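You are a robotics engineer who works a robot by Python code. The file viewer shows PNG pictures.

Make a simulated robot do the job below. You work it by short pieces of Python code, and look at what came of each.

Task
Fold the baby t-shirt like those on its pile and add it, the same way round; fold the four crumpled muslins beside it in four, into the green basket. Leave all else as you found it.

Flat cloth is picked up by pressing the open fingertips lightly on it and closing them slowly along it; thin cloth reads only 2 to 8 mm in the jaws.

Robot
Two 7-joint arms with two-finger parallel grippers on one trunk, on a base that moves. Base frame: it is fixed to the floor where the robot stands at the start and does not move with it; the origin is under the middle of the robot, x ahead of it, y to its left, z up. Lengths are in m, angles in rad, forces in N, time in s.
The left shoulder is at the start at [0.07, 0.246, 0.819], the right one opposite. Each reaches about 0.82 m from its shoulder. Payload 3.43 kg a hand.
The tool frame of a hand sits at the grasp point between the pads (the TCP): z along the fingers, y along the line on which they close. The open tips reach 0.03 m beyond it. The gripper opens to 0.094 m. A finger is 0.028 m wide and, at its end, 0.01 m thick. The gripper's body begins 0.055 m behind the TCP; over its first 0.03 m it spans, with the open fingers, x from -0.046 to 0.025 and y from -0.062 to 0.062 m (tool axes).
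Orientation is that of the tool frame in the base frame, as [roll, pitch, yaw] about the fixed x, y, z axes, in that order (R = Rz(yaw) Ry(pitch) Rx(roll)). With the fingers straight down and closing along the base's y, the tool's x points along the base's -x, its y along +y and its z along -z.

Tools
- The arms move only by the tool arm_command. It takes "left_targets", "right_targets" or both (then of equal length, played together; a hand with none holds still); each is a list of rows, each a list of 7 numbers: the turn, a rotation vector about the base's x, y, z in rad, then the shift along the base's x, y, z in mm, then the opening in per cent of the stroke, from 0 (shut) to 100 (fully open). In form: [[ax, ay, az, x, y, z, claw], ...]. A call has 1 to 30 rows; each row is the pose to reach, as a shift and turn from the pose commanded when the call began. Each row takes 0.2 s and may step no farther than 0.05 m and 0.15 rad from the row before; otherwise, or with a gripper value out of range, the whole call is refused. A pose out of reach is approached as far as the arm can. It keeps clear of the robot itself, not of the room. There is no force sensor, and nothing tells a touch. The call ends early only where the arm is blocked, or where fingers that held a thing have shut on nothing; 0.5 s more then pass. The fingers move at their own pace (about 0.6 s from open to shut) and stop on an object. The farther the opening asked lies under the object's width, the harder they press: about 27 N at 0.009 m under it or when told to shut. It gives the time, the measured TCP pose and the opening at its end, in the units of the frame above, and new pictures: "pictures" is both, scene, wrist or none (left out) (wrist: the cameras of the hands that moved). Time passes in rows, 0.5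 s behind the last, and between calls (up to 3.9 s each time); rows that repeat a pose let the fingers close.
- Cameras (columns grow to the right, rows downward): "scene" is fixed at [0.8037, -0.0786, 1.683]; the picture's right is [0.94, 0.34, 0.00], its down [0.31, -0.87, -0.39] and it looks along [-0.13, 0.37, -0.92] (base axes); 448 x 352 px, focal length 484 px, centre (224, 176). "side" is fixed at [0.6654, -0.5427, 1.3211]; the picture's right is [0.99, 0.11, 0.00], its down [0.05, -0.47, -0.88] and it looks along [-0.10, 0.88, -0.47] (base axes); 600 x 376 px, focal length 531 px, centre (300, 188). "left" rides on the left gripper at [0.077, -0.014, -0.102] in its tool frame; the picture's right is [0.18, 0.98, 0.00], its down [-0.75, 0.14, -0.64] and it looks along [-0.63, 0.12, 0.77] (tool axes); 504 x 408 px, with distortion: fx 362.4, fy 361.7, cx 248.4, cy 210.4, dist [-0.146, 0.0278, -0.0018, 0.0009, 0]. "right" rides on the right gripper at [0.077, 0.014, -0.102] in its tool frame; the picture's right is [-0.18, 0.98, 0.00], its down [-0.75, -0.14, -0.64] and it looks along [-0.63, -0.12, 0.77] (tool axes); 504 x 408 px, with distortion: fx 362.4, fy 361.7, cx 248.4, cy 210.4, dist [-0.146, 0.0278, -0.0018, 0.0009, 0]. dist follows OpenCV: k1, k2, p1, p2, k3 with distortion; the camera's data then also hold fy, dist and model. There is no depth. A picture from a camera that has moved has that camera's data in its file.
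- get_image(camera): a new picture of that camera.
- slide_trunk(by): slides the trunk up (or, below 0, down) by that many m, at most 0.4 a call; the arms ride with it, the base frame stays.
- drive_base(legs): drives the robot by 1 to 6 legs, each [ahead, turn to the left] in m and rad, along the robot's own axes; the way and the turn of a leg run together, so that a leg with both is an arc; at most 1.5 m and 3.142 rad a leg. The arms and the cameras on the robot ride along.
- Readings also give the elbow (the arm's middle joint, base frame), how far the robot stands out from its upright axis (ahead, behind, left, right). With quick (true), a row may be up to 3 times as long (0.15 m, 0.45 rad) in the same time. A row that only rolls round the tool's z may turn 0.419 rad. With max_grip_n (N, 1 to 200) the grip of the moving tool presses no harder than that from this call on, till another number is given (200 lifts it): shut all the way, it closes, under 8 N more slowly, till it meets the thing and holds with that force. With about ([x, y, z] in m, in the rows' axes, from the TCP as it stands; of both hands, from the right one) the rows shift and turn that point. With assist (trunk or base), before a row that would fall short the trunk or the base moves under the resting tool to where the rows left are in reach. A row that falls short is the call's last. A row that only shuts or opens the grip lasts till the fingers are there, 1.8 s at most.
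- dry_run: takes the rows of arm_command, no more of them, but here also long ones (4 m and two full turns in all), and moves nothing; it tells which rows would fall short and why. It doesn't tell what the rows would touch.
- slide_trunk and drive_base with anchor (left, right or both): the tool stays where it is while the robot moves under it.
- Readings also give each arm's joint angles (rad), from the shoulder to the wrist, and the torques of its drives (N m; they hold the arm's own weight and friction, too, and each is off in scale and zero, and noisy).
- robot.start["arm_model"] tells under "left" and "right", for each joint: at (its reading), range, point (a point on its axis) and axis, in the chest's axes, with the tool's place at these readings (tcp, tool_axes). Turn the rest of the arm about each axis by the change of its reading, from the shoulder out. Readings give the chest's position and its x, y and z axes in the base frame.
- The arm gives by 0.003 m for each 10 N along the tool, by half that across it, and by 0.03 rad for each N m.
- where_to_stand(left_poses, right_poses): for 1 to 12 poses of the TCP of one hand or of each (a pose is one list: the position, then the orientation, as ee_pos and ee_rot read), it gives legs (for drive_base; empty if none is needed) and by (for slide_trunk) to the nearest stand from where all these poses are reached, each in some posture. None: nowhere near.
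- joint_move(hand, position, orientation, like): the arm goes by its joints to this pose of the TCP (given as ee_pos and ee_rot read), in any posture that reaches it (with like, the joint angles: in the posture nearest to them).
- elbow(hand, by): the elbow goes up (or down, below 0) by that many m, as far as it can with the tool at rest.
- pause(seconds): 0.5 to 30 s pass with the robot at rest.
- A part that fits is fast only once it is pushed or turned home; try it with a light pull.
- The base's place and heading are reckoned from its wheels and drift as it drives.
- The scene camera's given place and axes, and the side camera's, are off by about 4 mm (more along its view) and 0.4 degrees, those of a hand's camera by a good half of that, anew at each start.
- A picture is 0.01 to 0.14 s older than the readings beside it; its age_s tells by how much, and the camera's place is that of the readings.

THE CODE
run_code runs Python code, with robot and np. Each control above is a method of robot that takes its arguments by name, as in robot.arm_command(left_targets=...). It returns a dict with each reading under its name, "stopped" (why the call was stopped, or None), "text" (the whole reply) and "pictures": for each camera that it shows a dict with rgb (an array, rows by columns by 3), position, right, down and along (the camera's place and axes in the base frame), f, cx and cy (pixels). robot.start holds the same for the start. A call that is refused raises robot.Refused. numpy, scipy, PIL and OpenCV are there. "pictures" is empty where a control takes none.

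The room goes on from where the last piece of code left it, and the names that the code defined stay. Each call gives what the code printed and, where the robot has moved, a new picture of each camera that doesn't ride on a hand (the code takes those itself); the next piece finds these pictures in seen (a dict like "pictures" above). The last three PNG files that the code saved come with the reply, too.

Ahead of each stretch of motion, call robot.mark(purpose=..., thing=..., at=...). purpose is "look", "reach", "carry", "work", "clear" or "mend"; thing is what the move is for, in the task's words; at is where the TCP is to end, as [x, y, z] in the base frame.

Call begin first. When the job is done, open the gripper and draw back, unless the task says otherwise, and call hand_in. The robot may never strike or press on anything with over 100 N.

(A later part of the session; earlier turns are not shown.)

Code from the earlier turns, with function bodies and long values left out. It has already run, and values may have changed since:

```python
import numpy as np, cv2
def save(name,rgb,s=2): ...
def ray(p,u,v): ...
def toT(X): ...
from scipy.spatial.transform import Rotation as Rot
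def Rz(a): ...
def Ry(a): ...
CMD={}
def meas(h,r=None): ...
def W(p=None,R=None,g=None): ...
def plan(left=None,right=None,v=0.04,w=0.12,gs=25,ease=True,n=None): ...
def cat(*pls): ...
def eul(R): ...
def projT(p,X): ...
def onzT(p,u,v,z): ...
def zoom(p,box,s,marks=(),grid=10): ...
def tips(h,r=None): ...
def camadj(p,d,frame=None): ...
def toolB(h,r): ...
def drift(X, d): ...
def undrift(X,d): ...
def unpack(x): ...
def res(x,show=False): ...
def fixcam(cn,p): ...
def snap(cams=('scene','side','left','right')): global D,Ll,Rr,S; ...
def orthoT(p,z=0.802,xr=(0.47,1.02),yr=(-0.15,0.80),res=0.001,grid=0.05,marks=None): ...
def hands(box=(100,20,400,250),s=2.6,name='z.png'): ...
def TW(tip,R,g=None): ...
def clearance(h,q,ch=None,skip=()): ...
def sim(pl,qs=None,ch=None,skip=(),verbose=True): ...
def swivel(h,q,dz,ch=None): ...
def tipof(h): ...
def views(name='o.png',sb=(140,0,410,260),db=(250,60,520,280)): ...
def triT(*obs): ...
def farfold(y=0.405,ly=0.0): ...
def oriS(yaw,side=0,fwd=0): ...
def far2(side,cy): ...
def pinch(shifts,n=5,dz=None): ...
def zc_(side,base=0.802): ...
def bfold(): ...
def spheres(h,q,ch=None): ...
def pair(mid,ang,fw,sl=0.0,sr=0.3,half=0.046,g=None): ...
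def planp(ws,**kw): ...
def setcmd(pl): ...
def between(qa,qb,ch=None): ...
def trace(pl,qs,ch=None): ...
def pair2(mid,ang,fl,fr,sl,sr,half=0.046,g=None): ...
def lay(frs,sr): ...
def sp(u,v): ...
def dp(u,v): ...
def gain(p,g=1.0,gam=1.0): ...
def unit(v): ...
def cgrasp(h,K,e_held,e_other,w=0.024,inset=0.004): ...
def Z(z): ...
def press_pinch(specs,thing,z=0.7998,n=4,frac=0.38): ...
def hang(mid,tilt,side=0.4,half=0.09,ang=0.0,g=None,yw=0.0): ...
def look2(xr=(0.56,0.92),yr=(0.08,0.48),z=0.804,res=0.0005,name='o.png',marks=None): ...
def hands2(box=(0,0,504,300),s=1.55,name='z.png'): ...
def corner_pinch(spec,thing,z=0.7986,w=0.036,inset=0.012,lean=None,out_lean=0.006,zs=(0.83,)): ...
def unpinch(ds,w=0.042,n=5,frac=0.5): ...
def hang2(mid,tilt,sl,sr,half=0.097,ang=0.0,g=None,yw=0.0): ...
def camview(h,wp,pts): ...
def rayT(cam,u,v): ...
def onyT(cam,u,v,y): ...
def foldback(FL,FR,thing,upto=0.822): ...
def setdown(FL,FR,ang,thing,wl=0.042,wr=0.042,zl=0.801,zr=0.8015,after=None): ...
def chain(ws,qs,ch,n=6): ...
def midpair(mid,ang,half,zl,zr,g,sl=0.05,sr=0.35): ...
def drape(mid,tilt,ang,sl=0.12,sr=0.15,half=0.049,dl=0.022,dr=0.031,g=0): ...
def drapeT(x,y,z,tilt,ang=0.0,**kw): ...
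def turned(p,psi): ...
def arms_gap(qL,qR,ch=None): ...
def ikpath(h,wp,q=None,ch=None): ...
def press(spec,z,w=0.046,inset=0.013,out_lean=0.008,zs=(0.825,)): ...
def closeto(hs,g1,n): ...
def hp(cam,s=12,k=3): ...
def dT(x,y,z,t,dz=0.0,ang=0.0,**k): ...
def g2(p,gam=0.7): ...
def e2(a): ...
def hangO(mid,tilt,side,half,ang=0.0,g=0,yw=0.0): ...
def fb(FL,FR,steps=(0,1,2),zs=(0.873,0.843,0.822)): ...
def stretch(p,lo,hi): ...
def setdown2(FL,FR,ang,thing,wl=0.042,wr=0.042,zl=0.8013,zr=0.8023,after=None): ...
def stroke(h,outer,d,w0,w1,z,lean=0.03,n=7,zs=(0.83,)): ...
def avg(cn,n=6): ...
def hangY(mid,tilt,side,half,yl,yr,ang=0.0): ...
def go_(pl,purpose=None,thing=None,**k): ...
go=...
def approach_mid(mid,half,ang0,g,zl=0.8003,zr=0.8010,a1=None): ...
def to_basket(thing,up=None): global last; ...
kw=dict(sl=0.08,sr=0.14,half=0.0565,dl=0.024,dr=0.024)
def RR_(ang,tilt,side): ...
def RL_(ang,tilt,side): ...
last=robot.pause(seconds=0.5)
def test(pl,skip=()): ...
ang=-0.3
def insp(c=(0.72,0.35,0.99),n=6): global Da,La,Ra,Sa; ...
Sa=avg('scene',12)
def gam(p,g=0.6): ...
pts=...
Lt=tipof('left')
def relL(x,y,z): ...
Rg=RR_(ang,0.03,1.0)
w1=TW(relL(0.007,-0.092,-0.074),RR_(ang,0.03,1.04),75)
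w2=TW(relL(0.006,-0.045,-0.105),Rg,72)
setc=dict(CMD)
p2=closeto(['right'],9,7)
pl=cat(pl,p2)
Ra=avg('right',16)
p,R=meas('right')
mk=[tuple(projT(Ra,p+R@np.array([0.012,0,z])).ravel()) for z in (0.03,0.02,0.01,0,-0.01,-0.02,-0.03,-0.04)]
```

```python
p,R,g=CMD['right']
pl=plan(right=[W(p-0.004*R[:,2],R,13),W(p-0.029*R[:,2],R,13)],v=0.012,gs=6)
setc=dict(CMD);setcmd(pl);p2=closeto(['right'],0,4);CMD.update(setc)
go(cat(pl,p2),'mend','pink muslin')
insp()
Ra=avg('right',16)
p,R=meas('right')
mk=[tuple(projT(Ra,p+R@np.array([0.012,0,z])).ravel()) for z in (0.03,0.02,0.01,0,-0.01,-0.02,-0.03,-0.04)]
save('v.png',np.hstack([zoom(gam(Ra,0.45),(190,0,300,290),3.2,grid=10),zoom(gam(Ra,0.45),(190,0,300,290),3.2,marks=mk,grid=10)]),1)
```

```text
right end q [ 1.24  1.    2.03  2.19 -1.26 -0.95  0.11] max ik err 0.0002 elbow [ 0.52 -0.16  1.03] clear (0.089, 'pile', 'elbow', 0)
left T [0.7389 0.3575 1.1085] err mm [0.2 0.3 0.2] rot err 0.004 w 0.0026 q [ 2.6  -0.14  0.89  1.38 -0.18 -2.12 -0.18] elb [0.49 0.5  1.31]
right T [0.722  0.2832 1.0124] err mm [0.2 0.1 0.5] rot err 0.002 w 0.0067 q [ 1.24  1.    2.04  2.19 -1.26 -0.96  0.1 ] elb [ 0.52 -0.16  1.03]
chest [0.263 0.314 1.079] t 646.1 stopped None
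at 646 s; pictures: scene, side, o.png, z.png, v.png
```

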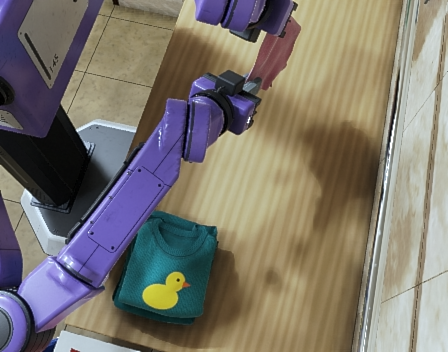

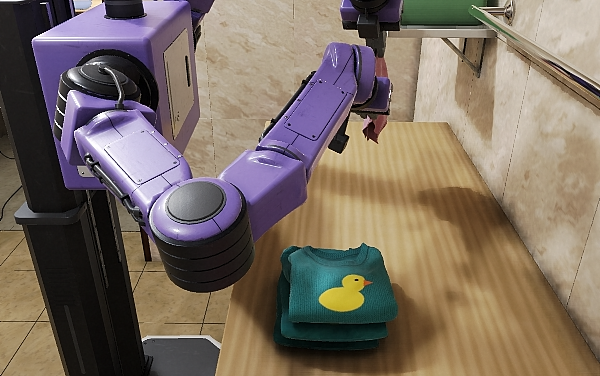

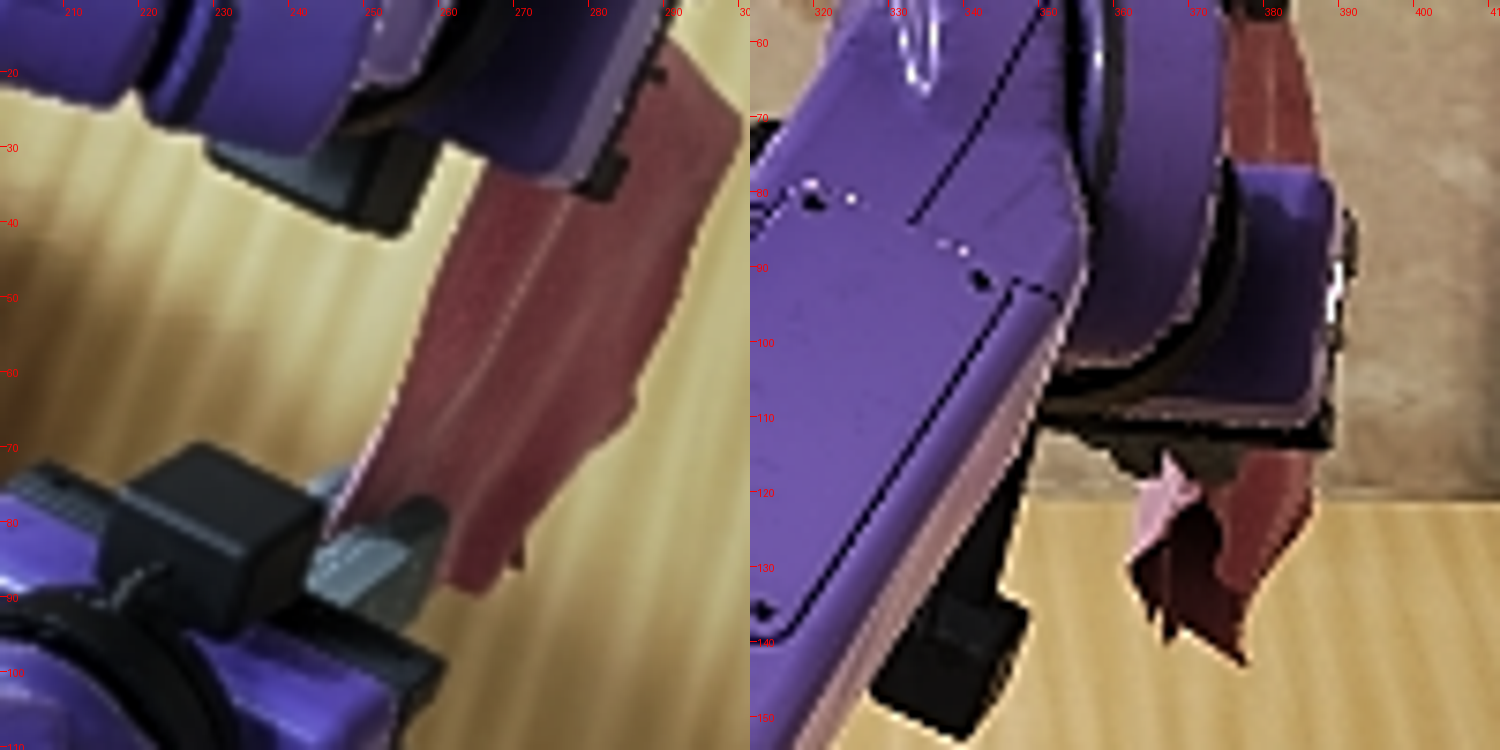

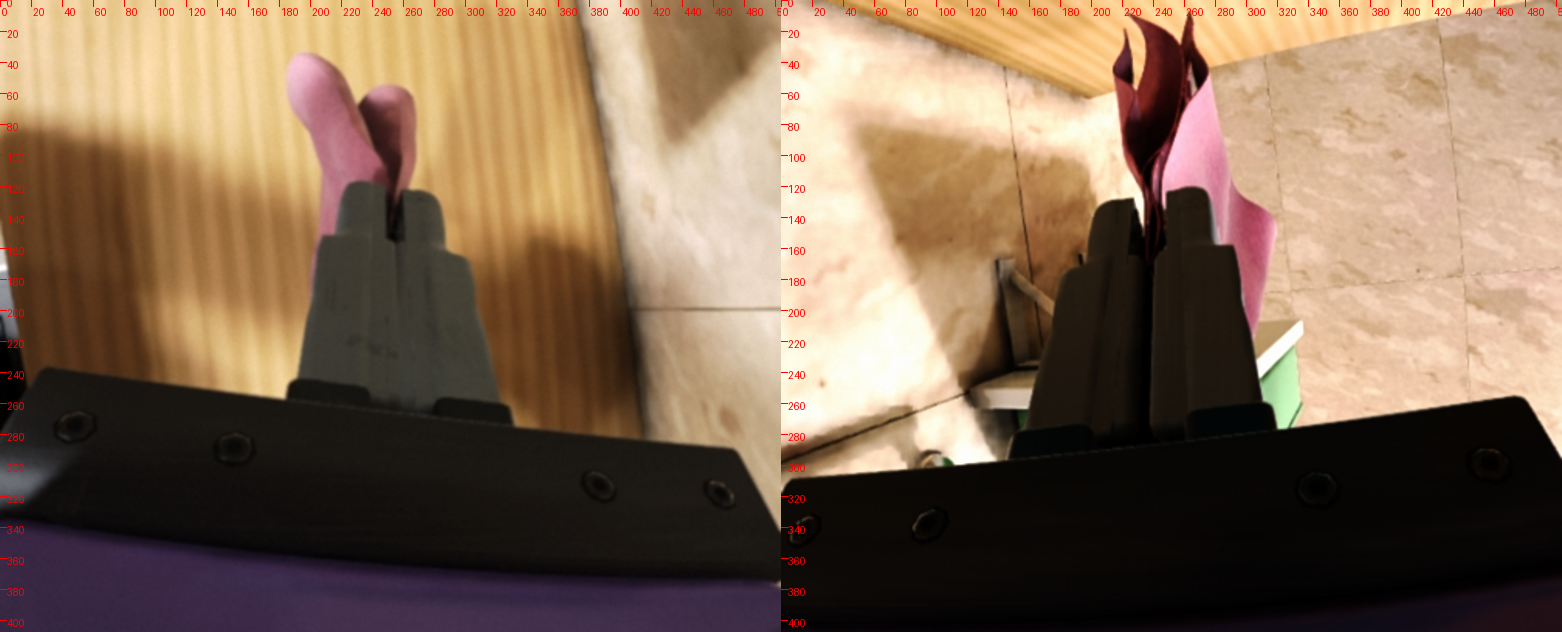

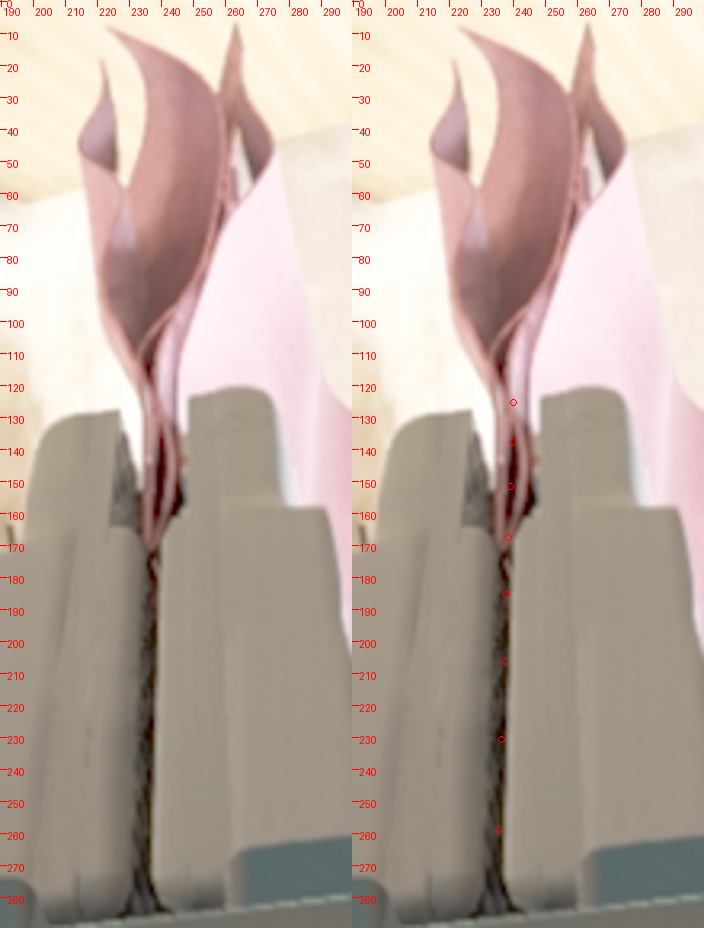

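```python
r=robot.get_image(camera='right');print({k:v for k,v in r.items() if 'grip' in k or 'time' in k}, r['text'][:300])
Ra=avg('right',16)
save('v.png',zoom(gam(Ra,0.35),(205,90,275,290),5,grid=10),1)
```

```text
{} taken
at 646 s; pictures: v.png
```

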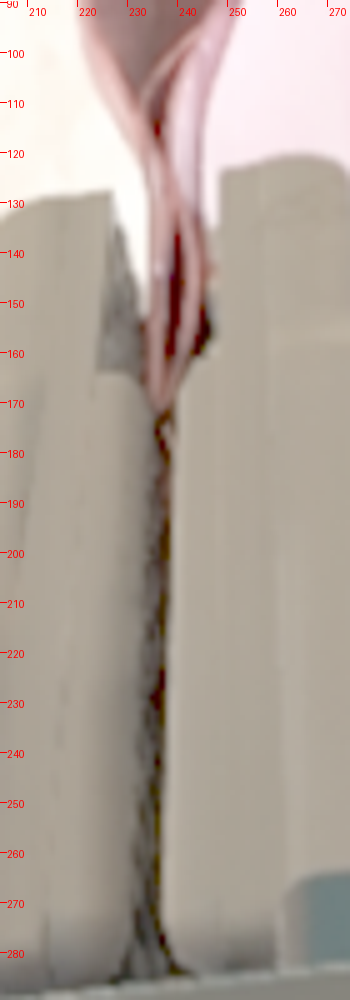

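```python
pL,RL0=meas('left');O=pL+0.008*RL0[:,2]
for nm,X in (('outer',[0.7409,0.2784,1.0164]),('inner',[0.7341,0.2868,0.9986])): print(nm,np.linalg.norm(np.array(X)-O))
p,R=meas('right')
def onsph(pic,uv,r):
    o,d=ray(pic,*uv);o2=toT(o);d2=toT(o+d)-o2
    b=d2@(o2-O);c=(o2-O)@(o2-O)-r*r;t=-b-np.sqrt(b*b-c)
    return o2+t*d2
for nm,uv,r in (('inner apex',(237,172),0.127),('outer apex?',(238,200),0.119),('outer 150',(243,150),0.121),('outer 125',(243,125),0.127)):
    try:
        X=onsph(Ra,uv,r);print(nm,X.round(4),(R.T@(X-p)).round(4))
    except Exception as e: print(e)
print('O in right tool',(R.T@(O-p)).round(4))
Sa=avg('scene',12)
mk=[tuple(projT(Sa,p+R@np.array([x,0,z])).ravel()) for x in(-0.014,0.014) for z in (0.03,0.0,-0.03)]
save('o.png',zoom(gam(Sa,0.8),(232,55,282,100),18,marks=mk,grid=5),1)
```

```text
outer 0.12006138028841484
inner 0.12842671103475684
inner apex [0.7243 0.2837 1.0038] [ 0.0066 -0.0017  0.0057]
outer apex? [0.7255 0.2843 1.0137] [-0.0021 -0.0031  0.0012]
outer 150 [0.7307 0.3062 0.9955] [ 0.001  -0.001   0.0298]
outer 125 [0.7333 0.3156 0.9844] [ 0.0051 -0.0003  0.044 ]
O in right tool [-0.1196  0.0027  0.0197]
at 646 s; pictures: o.png
```

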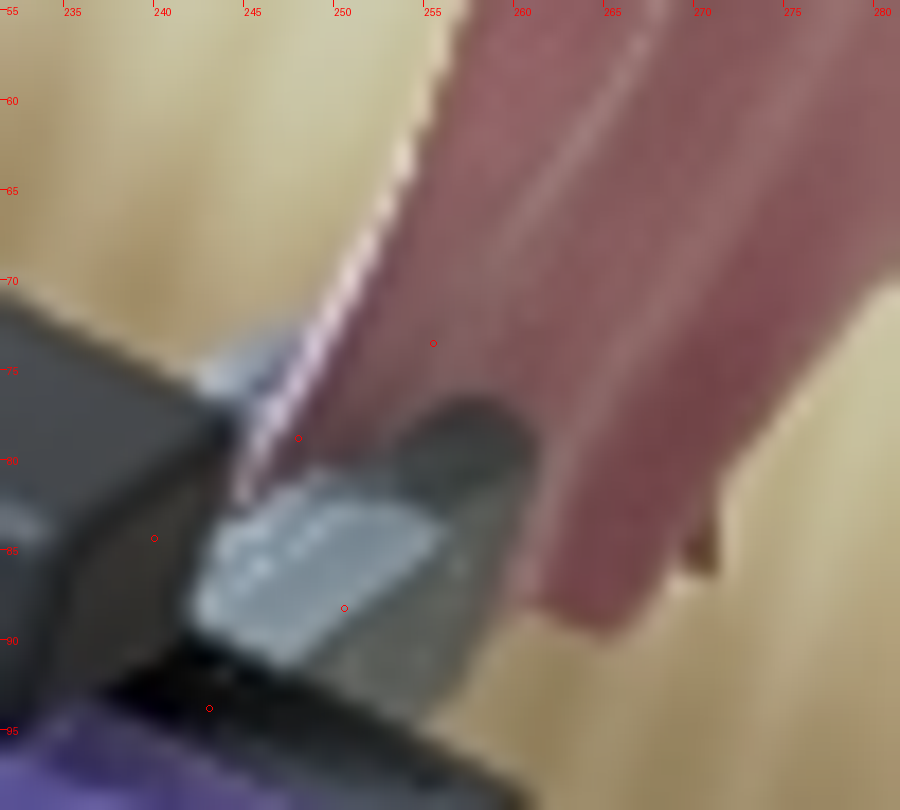

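```python
p,R,g=CMD['right']
Rn=RR_(ang,0.03,1.3);pn=p+R@np.array([0.0095,0,0.0156])
print((R.T@Rn[:,2]).round(3))
setc=dict(CMD)
p0=closeto(['right'],14,1);setcmd(p0)
p1=plan(right=[W(pn,Rn,14)],v=0.012,w=0.09);setcmd(p1)
p2=closeto(['right'],0,5);CMD.update(setc)
go(cat(cat(p0,p1),p2),'mend','pink muslin')
insp()
Ra=avg('right',16)
p,R=meas('right')
save('v.png',zoom(gam(Ra,0.45),(190,0,300,290),3.2,grid=10),1)
```

```text
[-0.296  0.     0.955]
right end q [ 0.96  1.04  2.11  2.21 -1.3  -0.55 -0.27] max ik err 0.0 elbow [ 0.49 -0.16  1.  ] clear (0.072, 'pile', 'cam', 4)
left T [0.7389 0.3575 1.1085] err mm [0.2 0.3 0.2] rot err 0.003 w 0.0026 q [ 2.6  -0.14  0.89  1.38 -0.18 -2.12 -0.18] elb [0.49 0.5  1.31]
right T [0.7247 0.291  0.9954] err mm [ 0.1  0.5 -0. ] rot err 0.005 w 0.0064 q [ 0.98  1.05  2.09  2.21 -1.29 -0.54 -0.28] elb [ 0.49 -0.16  1.  ]
chest [0.263 0.314 1.079] t 654.1 stopped None
at 654 s; pictures: scene, side, o.png, z.png, v.png
```

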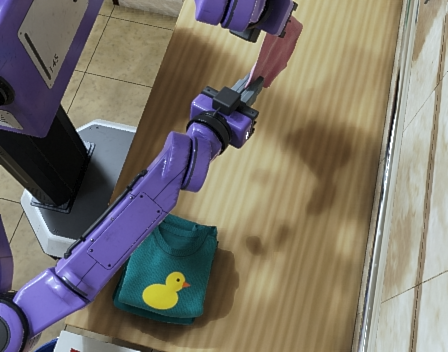

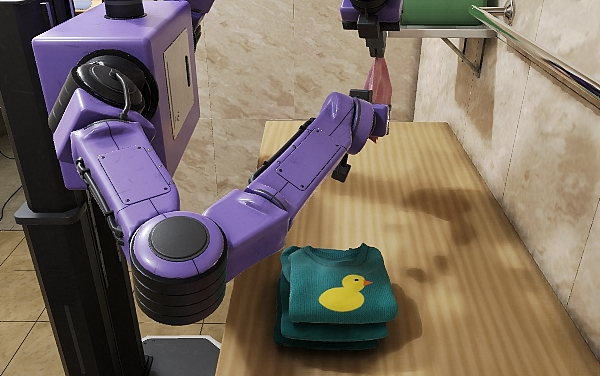

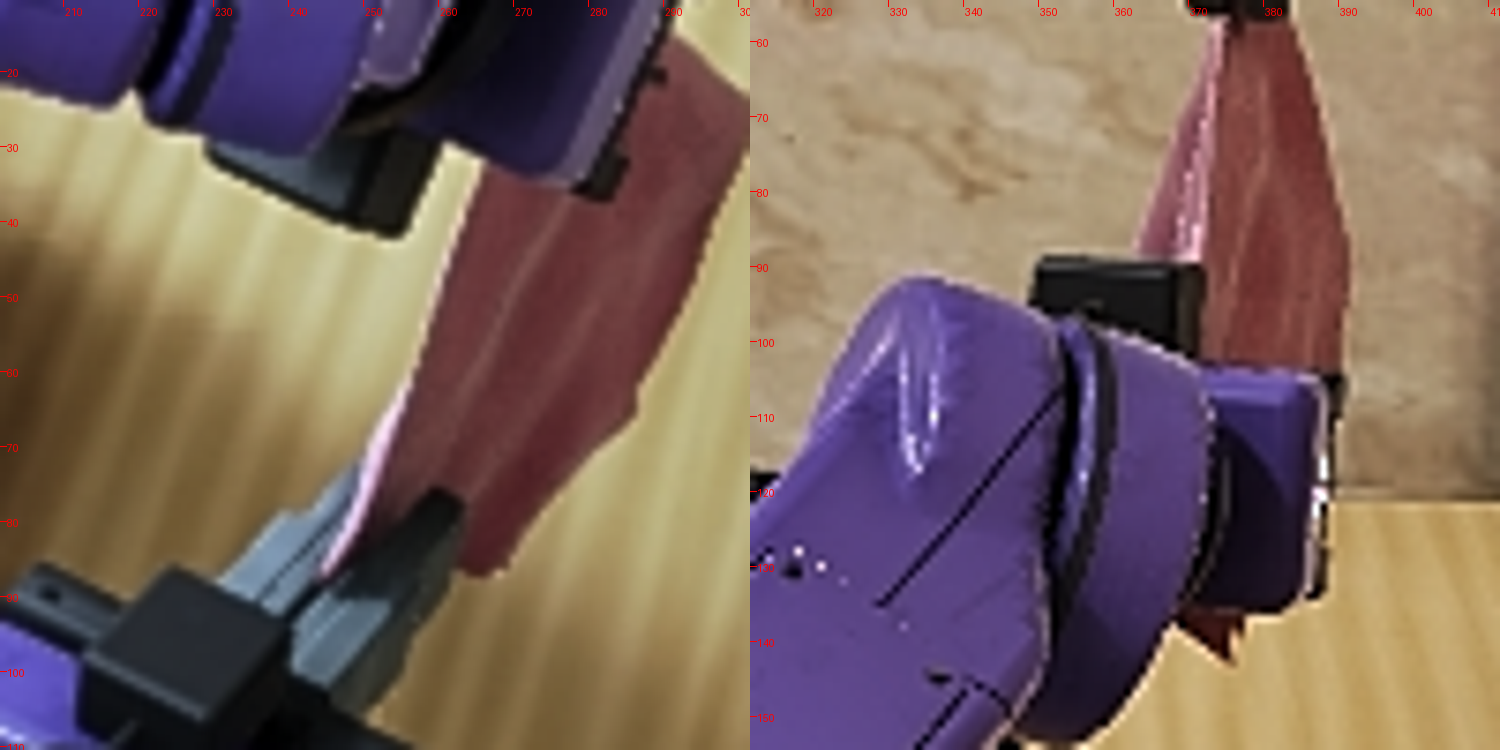

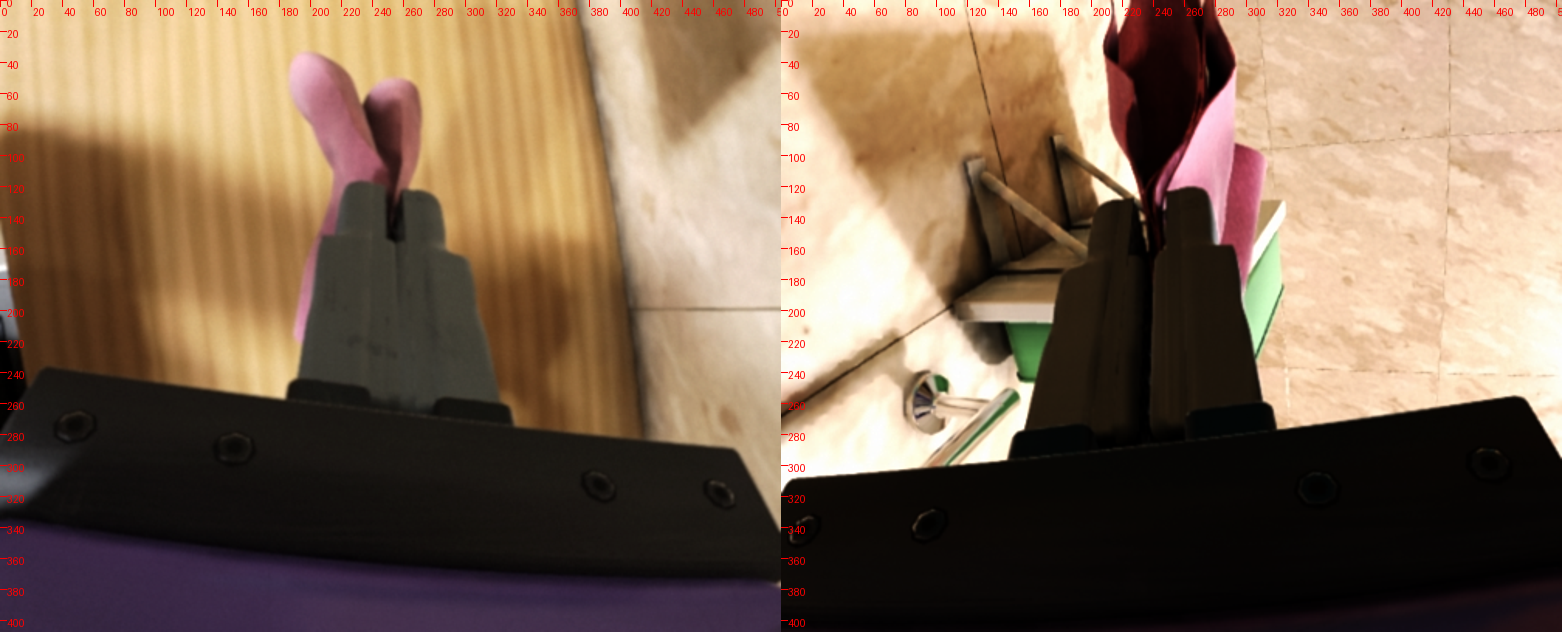

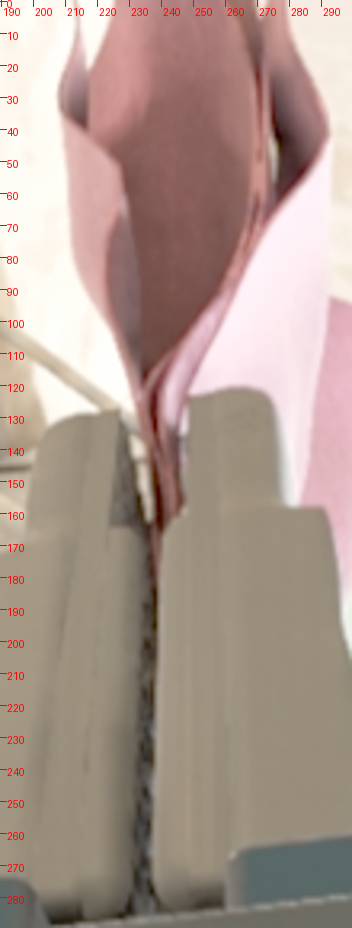

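```python
Sa=avg('scene',16);p,R=meas('right')
mk=[tuple(projT(Sa,p+R@np.array([x,0,z])).ravel()) for x in(-0.014,) for z in (0.03,0.015,0.0,-0.015,-0.03)]+[tuple(projT(Sa,p+R@np.array([-0.024,0,z])).ravel()) for z in (0,-0.015)]
save('o.png',np.hstack([zoom(gam(Sa,0.8),(232,60,272,100),18,marks=mk,grid=5),zoom(gam(Sa,0.8),(232,60,272,100),18,grid=5)]),1)
X=onsph(Sa,(244.5,87.5),0.12);print(X,R.T@(X-p))
o,d=ray(Sa,244.5,87.5);o2=toT(o);d2=toT(o+d)-o2;t=((p-o2)@R[:,1])/(d2@R[:,1]);X=o2+t*d2;print(R.T@(X-p),np.linalg.norm(X-O))
print(R.T@(O-p))
print([ (k,v) for k,v in last.items() if 'grip' in k]);print(last['text'][:1500])
```

```text
[0.7257709  0.25260609 1.05593333] [-0.048215   -0.01405942 -0.05118977]
[-1.40457361e-02 -1.05305273e-16 -1.57340089e-02] 0.12274193044840002
[-0.12255379  0.00220604  0.04159589]
[('left_grip_width', 0.0026), ('right_grip_width', 0.0064)]
time_s: 654.1
left_ee_pos: [0.7034, 0.4232, 1.1085]
left_ee_rot: [3.101, -0.682, 1.386]
left_grip_width: 0.0026
left_joint angles: [2.599, -0.143, 0.894, 1.379, -0.176, -2.121, -0.178]
left_joint torques: [9.67, 6.96, 1.99, -10.64, -0.72, -0.9, 0.07]
left_elbow: [0.443, 0.5441, 1.312]
right_ee_pos: [0.6953, 0.3557, 0.9954]
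right_ee_rot: [-3.025, 1.299, -1.663]
right_grip_width: 0.0064
right_joint angles: [0.984, 1.047, 2.087, 2.21, -1.286, -0.538, -0.283]
right_joint torques: [12.18, 3.12, 8.0, 1.82, -0.02, 0.87, -0.03]
right_elbow: [0.505, -0.119, 0.999]
right joints allow a turn about the tool's z of: [5.585, -2.793]
trunk travel left (down, up): [-0.659, 0.181]
robot x, y, heading: [0.2342, 0.3342, 0.117]
stands out: [0.52, 0.27, 0.31, 0.56]
chest position: [0.2333, 0.3368, 1.0793]
chest axes: [[0.9933, 0.1152, -0.0001], [-0.1152, 0.9933, 0.0001], [0.0002, -0.0001, 1.0]]
at 654 s; pictures: o.png
```

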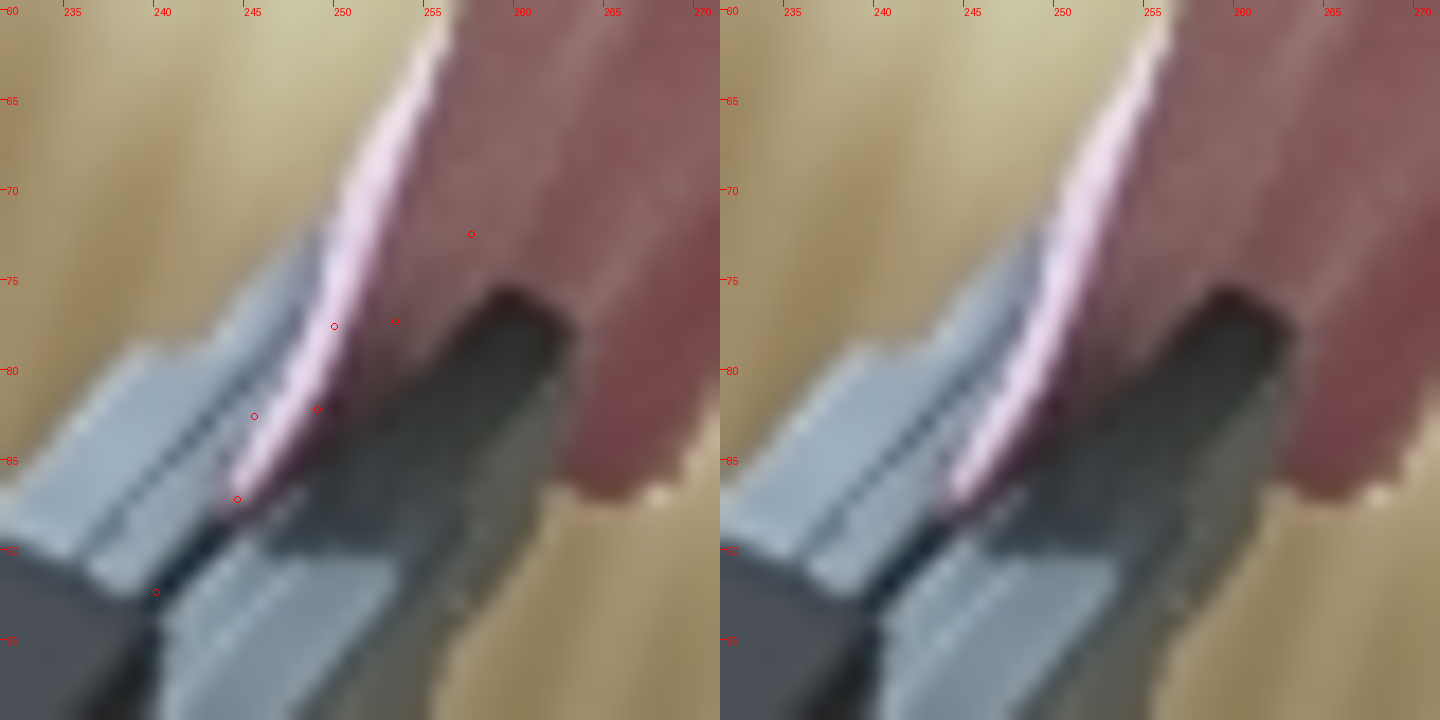

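```python
C0=Rz(ang)@Ry(-0.03)@Rot.from_rotvec([0.76,0,0]).as_matrix()
print('check',Rot.from_matrix((C0.T@CMD['left'][1])@RL_(0,0,0.08).T).magnitude(),Rot.from_matrix((C0.T@CMD['right'][1])@RR_(0,0,0.54).T).magnitude())
tl_=tipof('left');tr_=tipof('right')
print('right tip in cloth frame',(C0.T@(tr_-tl_)).round(4),'outer apex',(C0.T@(X-tl_)).round(4),'O',(C0.T@(O-tl_)).round(4))
print('nominal',[ (w[0]+0.03*w[1][:,2]).round(4) for w in drape((0,0,0),0,0,**kw)])
```

```text
check 3.1241530986969577e-16 2.403761312945831e-16
right tip in cloth frame [ 0.0028 -0.1092 -0.031 ] outer apex [ 0.0028 -0.1203  0.0151] O [0.0001 0.0022 0.0218]
nominal [array([ 0.    ,  0.0546, -0.0239]), array([ 0.    , -0.0532, -0.0238])]
at 654 s; pictures: none, as the robot has not moved
```

```python
Oc=np.array([0,0.0022,0.0218]);rt0=np.array([0.0028,-0.1092,-0.031])
def RX(a): return Rot.from_rotvec([a,0,0]).as_matrix()
def asm(tipL,ang,t,th,up,x0=0.0):
    C=Rz(ang)@Ry(-t)@RX(th);rt=Oc+RX(-up)@(np.array([x0,rt0[1],rt0[2]])-Oc)
    return TW(tipL,C@RL_(0,0,0.08),0),TW(np.array(tipL)+C@rt,C@RR_(0,0,0.54-up),0)
a,b=asm(tl_,-0.3,0.03,0.76,0,0.0028);print(np.abs(b[0]-CMD['right'][0]).max())
endL=np.array([0.745,0.38,1.065])
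ws=[asm(tl_+(endL-tl_)*s,-0.3-0.11*s,0.03+0.12*s,0.76*(1-s),0.12*s,0.0028*(1-s)) for s in (0.25,0.5,0.75,1)]
pl=planp(ws,v=0.015,w=0.08)
go(pl,'mend','pink muslin',h='right')
insp(c=(0.73,0.33,1.0))
```

```text
6.0333566114900705e-05
left end q [ 2.42  0.46  1.12  1.64 -0.36 -1.63 -0.53] max ik err 0.0 elbow [0.51 0.67 1.27] clear (0.027, 'basket', 'cam', 12)
right end q [ 1.81  0.77  1.84  2.08 -0.87 -1.79  0.76] max ik err 0.0 elbow [ 0.56 -0.11  1.14] clear (0.074, 'pile', 'cam', 0)
between arms (0.062, 'box', 'box', 12)
left T [0.7418 0.3848 1.0948] err mm [-0.   0.8  0.2] rot err 0.003 w 0.0026 q [ 2.4   0.47  1.14  1.65 -0.37 -1.65 -0.52] elb [0.51 0.67 1.27]
right T [0.6934 0.2645 1.0755] err mm [0.4 0.3 0.5] rot err 0.005 w 0.0064 q [ 1.82  0.77  1.83  2.08 -0.87 -1.78  0.76] elb [ 0.56 -0.11  1.14]
chest [0.263 0.314 1.079] t 657.3 stopped None
at 657 s; pictures: scene, side, o.png, z.png
```

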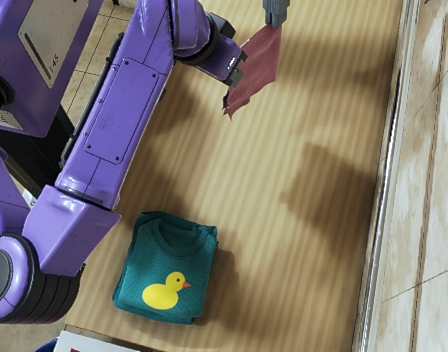

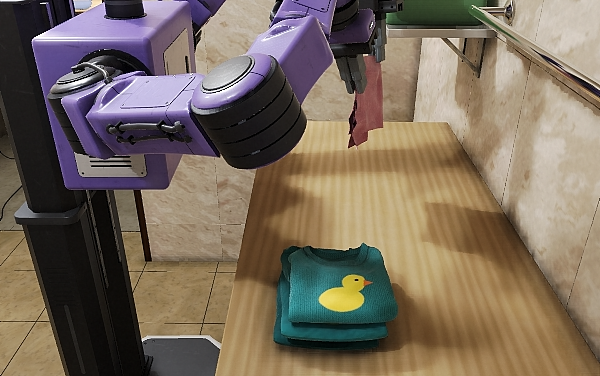

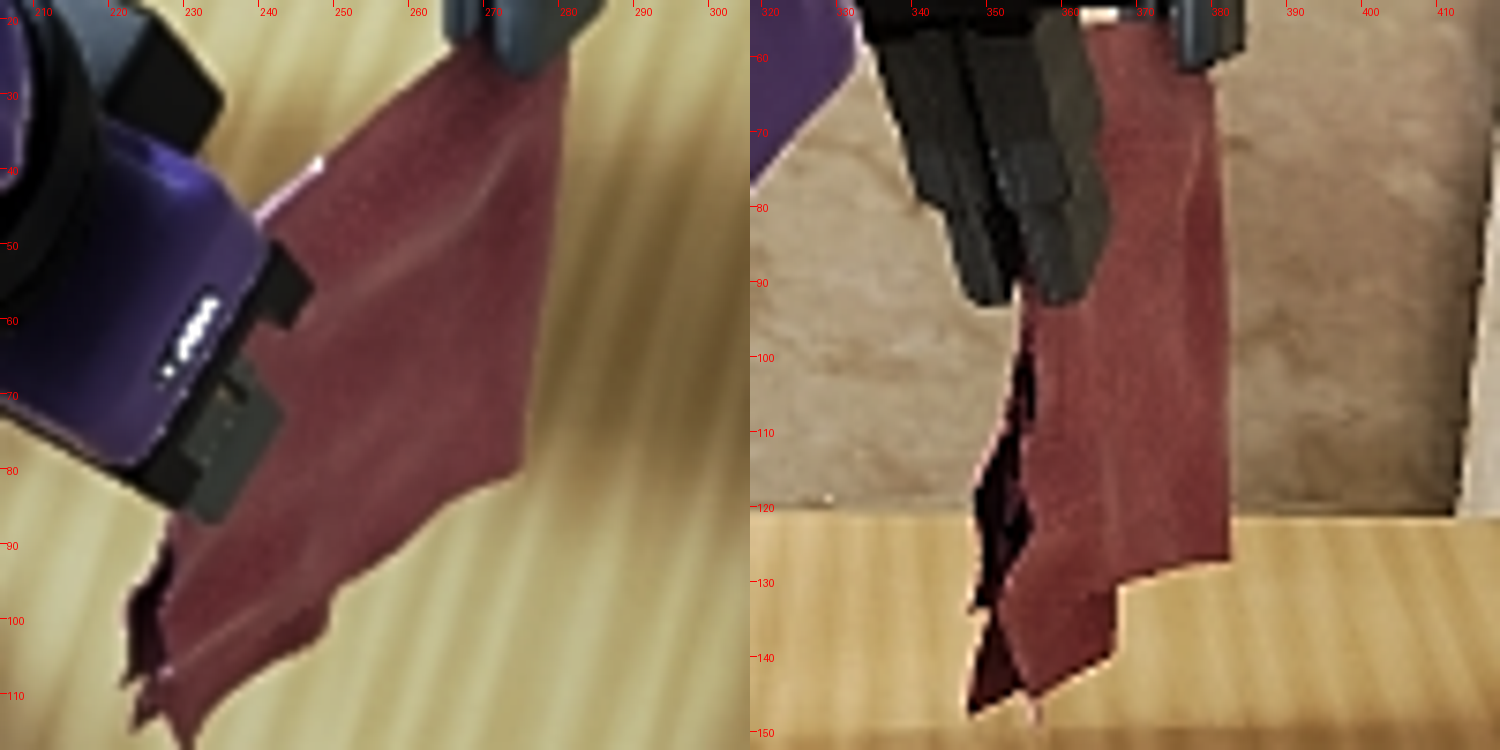

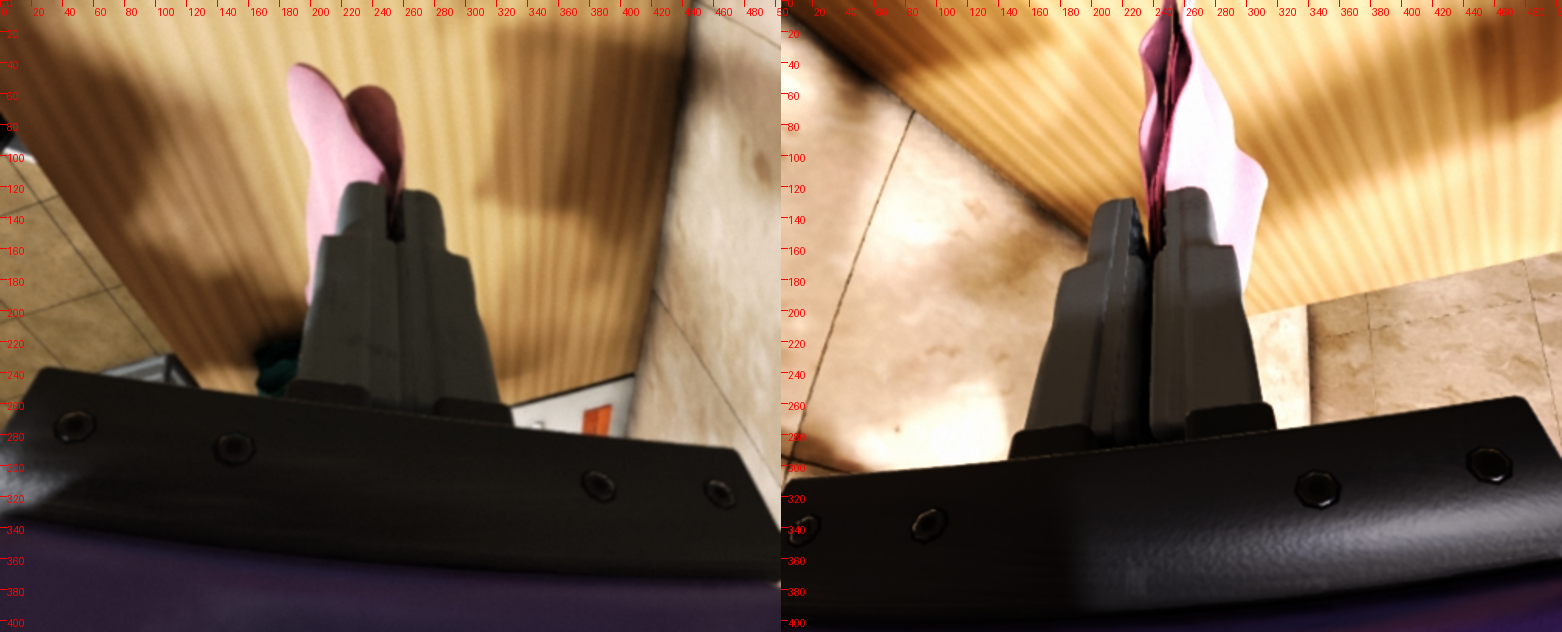

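```python
ang=-0.41;Lt=tipof('left')
Sa=avg('scene',12);Da=avg('side',12)
save('o.png',np.hstack([zoom(gam(Sa,0.7),(212,60,282,130),11,grid=5),zoom(gam(Da,0.7),(330,90,400,160),11,grid=5)]),1)
for k,(s,d) in {'spine rear':((275,80),(382.5,127.5)),'outer rear':((229,115),(356,145.5)),'inner rear':((230,119),(357,149)),'inner front':((223.5,114),(347.5,148)),'outer front':((222,109),(347.5,134)),'kink':((249,101),(367,140))}.items():
    X,e=triT((Sa,*s),(Da,*d));print(k,X,e,(Rz(-ang)@(X-Lt)).round(3))
print((Rz(-ang)@(tipof('right')-Lt)).round(3))
```

```text
spine rear [0.762  0.3539 0.9446] [0.0006, 0.0006] [ 0.026 -0.017 -0.12 ]
outer rear [0.7019 0.2604 0.9484] [0.0014, 0.0014] [ 0.008 -0.127 -0.117]
inner rear [0.7042 0.2562 0.9434] [0.0007, 0.0007] [ 0.012 -0.13  -0.122]
inner front [0.6894 0.2647 0.9411] [0.0004, 0.0004] [-0.005 -0.128 -0.124]
outer front [0.6882 0.2571 0.9706] [0.001, 0.001] [-0.003 -0.135 -0.094]
kink [0.7269 0.3015 0.9411] [0.0, 0.0] [ 0.015 -0.079 -0.124]
[ 0.003 -0.115 -0.017]
at 657 s; pictures: o.png
```

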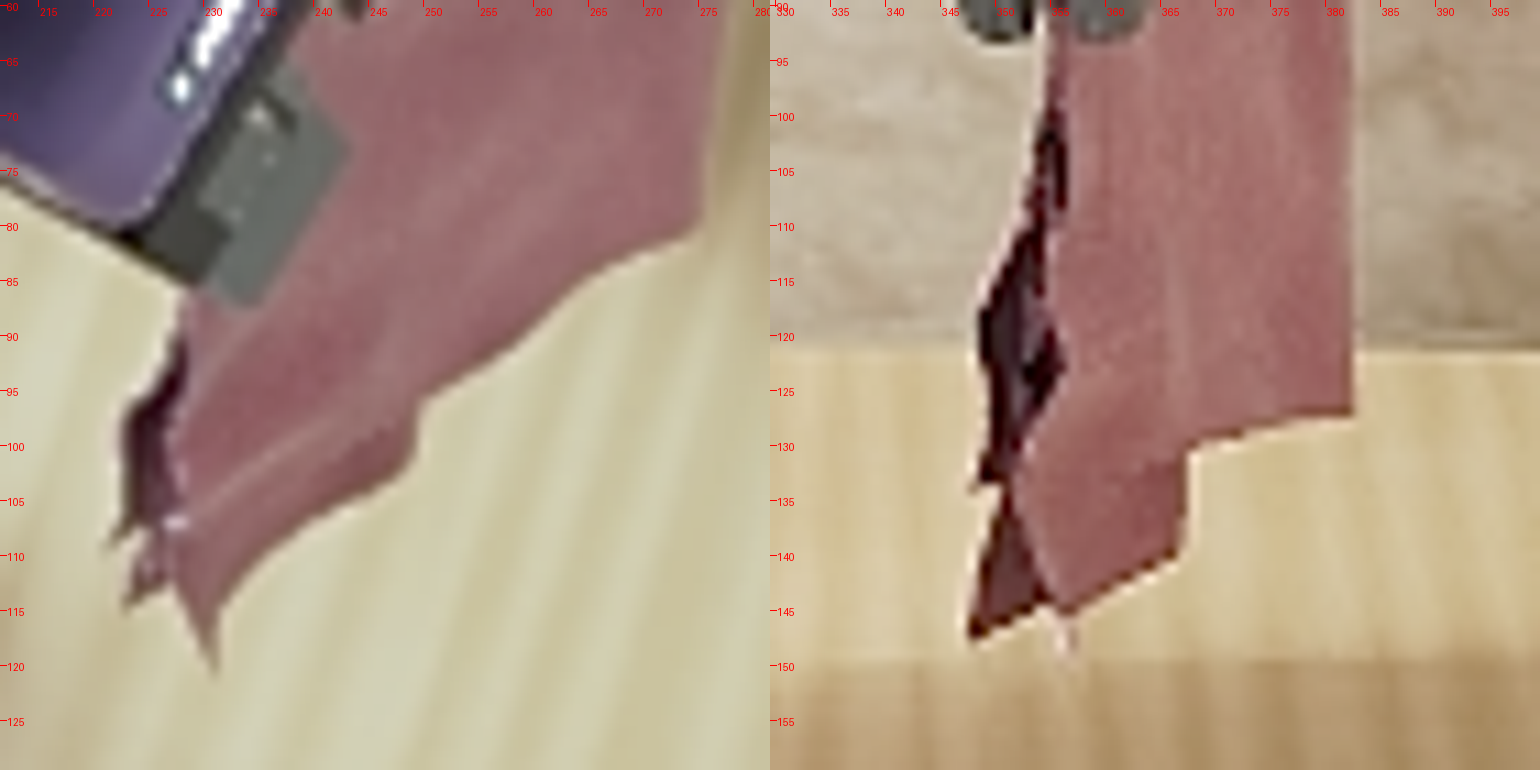

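```python
to_basket('pink muslin')
```

```text
0.17 0.386
None
left T [0.6799 0.5614 1.2646] err mm [0. 0. 0.] rot err 0.0 w 0.0026 q [ 2.4   0.47  1.14  1.64 -0.37 -1.65 -0.51] elb [0.36 0.74 1.44]
right T [0.68   0.4319 1.2453] err mm [0. 0. 0.] rot err 0.0 w 0.0064 q [ 1.81  0.76  1.85  2.08 -0.87 -1.8   0.77] elb [0.7  0.04 1.31]
chest [0.263 0.315 1.248] t 662.0 stopped None
heading 0.4120578868734088 [0.68438408 0.55900141 1.23503192] [0.68432074 0.44388905 1.21814926]
at 662 s; pictures: scene, side, o.png, z.png
```

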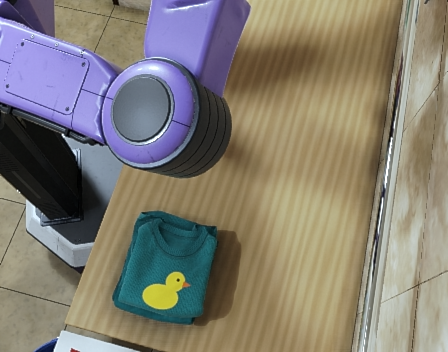

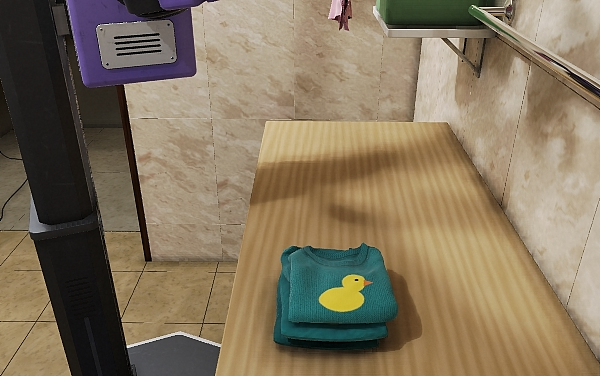

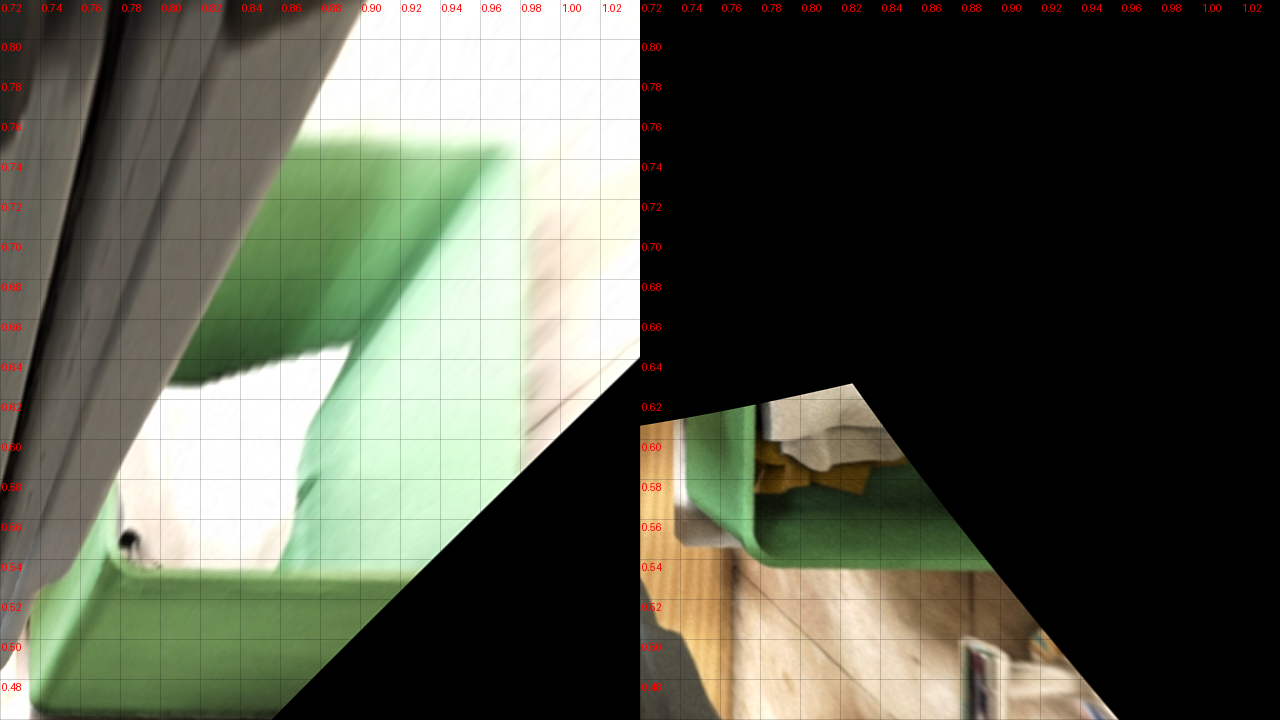

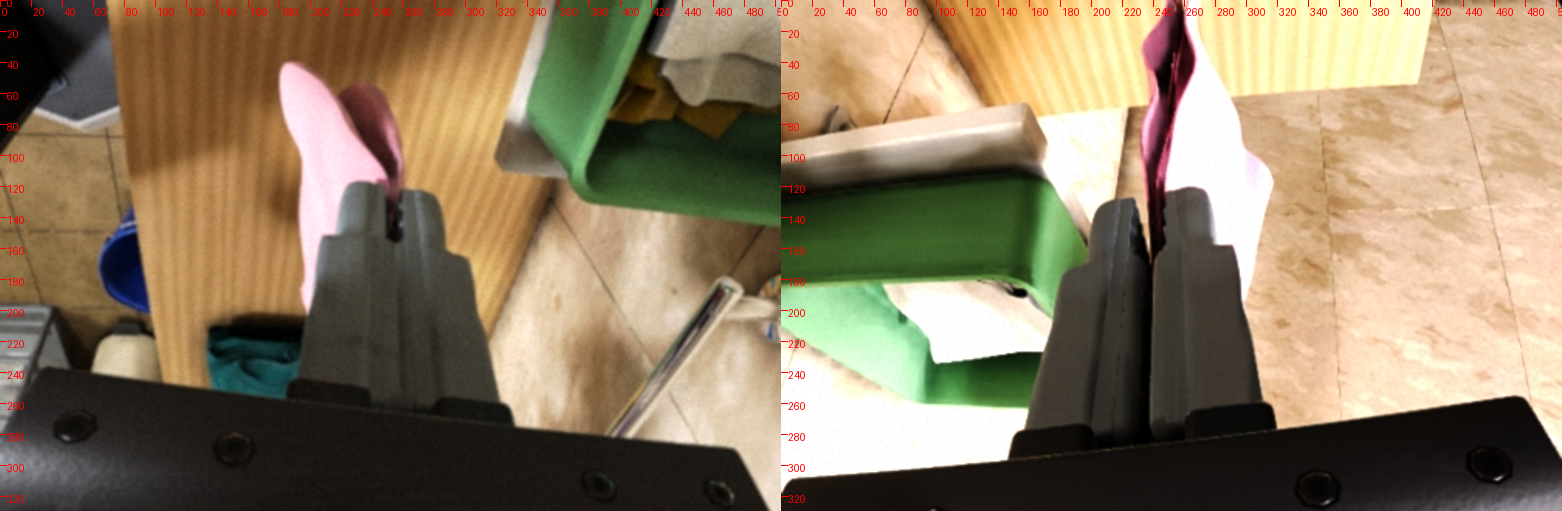

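```python
def dP(x,y,z,t,phi=None,ang=0.0,dz=0.0,sr=0.42,off=0.0173):
    phi=t if phi is None else phi
    m=np.array([x,y,z]);A=Rz(ang)
    return TW(m+A@np.array([0,0.0573,dz]),RL_(ang,t,0.08),0),TW(m+A@np.array([off*np.sin(phi),-0.0574,-off*np.cos(phi)-dz]),RR_(ang,t,sr),0)
yb=0.642
ws=[dP(0.71,0.555,1.322,0.6),dP(0.815,0.63,1.338,0.8),dP(0.908,yb,1.325,0.86),dP(0.922,yb,1.285,0.86)]
pl=planp(ws,v=0.035,w=0.1)
sim(pl)
go(pl,'carry','pink muslin',skip=('basket',))
snap();hands2(box=(0,0,504,330))
```

```text
left end q [ 2.04  0.38  1.28  1.   -0.95 -1.   -1.15] max ik err 0.0 elbow [0.43 0.75 1.37] clear (0.096, 'wall', 'body', 13)
right end q [ 1.73  0.27  1.8   1.24 -1.78 -1.49  0.08] max ik err 0.0 elbow [0.7  0.19 1.3 ] clear (0.072, 'wall', 'body', 13)
between arms (0.061, 'box', 'box', 0)
left end q [ 2.04  0.38  1.28  1.   -0.95 -1.   -1.15] max ik err 0.0 elbow [0.43 0.75 1.37] clear (0.096, 'wall', 'body', 13)
right end q [ 1.73  0.27  1.8   1.24 -1.78 -1.49  0.08] max ik err 0.0 elbow [0.7  0.19 1.3 ] clear (0.072, 'wall', 'body', 13)
between arms (0.061, 'box', 'box', 0)
left T [0.8995 0.701  1.3039] err mm [ 0.2 -0.7 -0.6] rot err 0.005 w 0.0026 q [ 2.04  0.39  1.27  1.   -0.95 -1.   -1.14] elb [0.43 0.74 1.37]
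right T [0.9148 0.5717 1.2911] err mm [ 0.5 -0.6 -0.5] rot err 0.003 w 0.0064 q [ 1.74  0.27  1.78  1.24 -1.77 -1.48  0.08] elb [0.7  0.18 1.3 ]
chest [0.263 0.315 1.249] t 665.9 stopped None
at 666 s; pictures: scene, side, z.png
```

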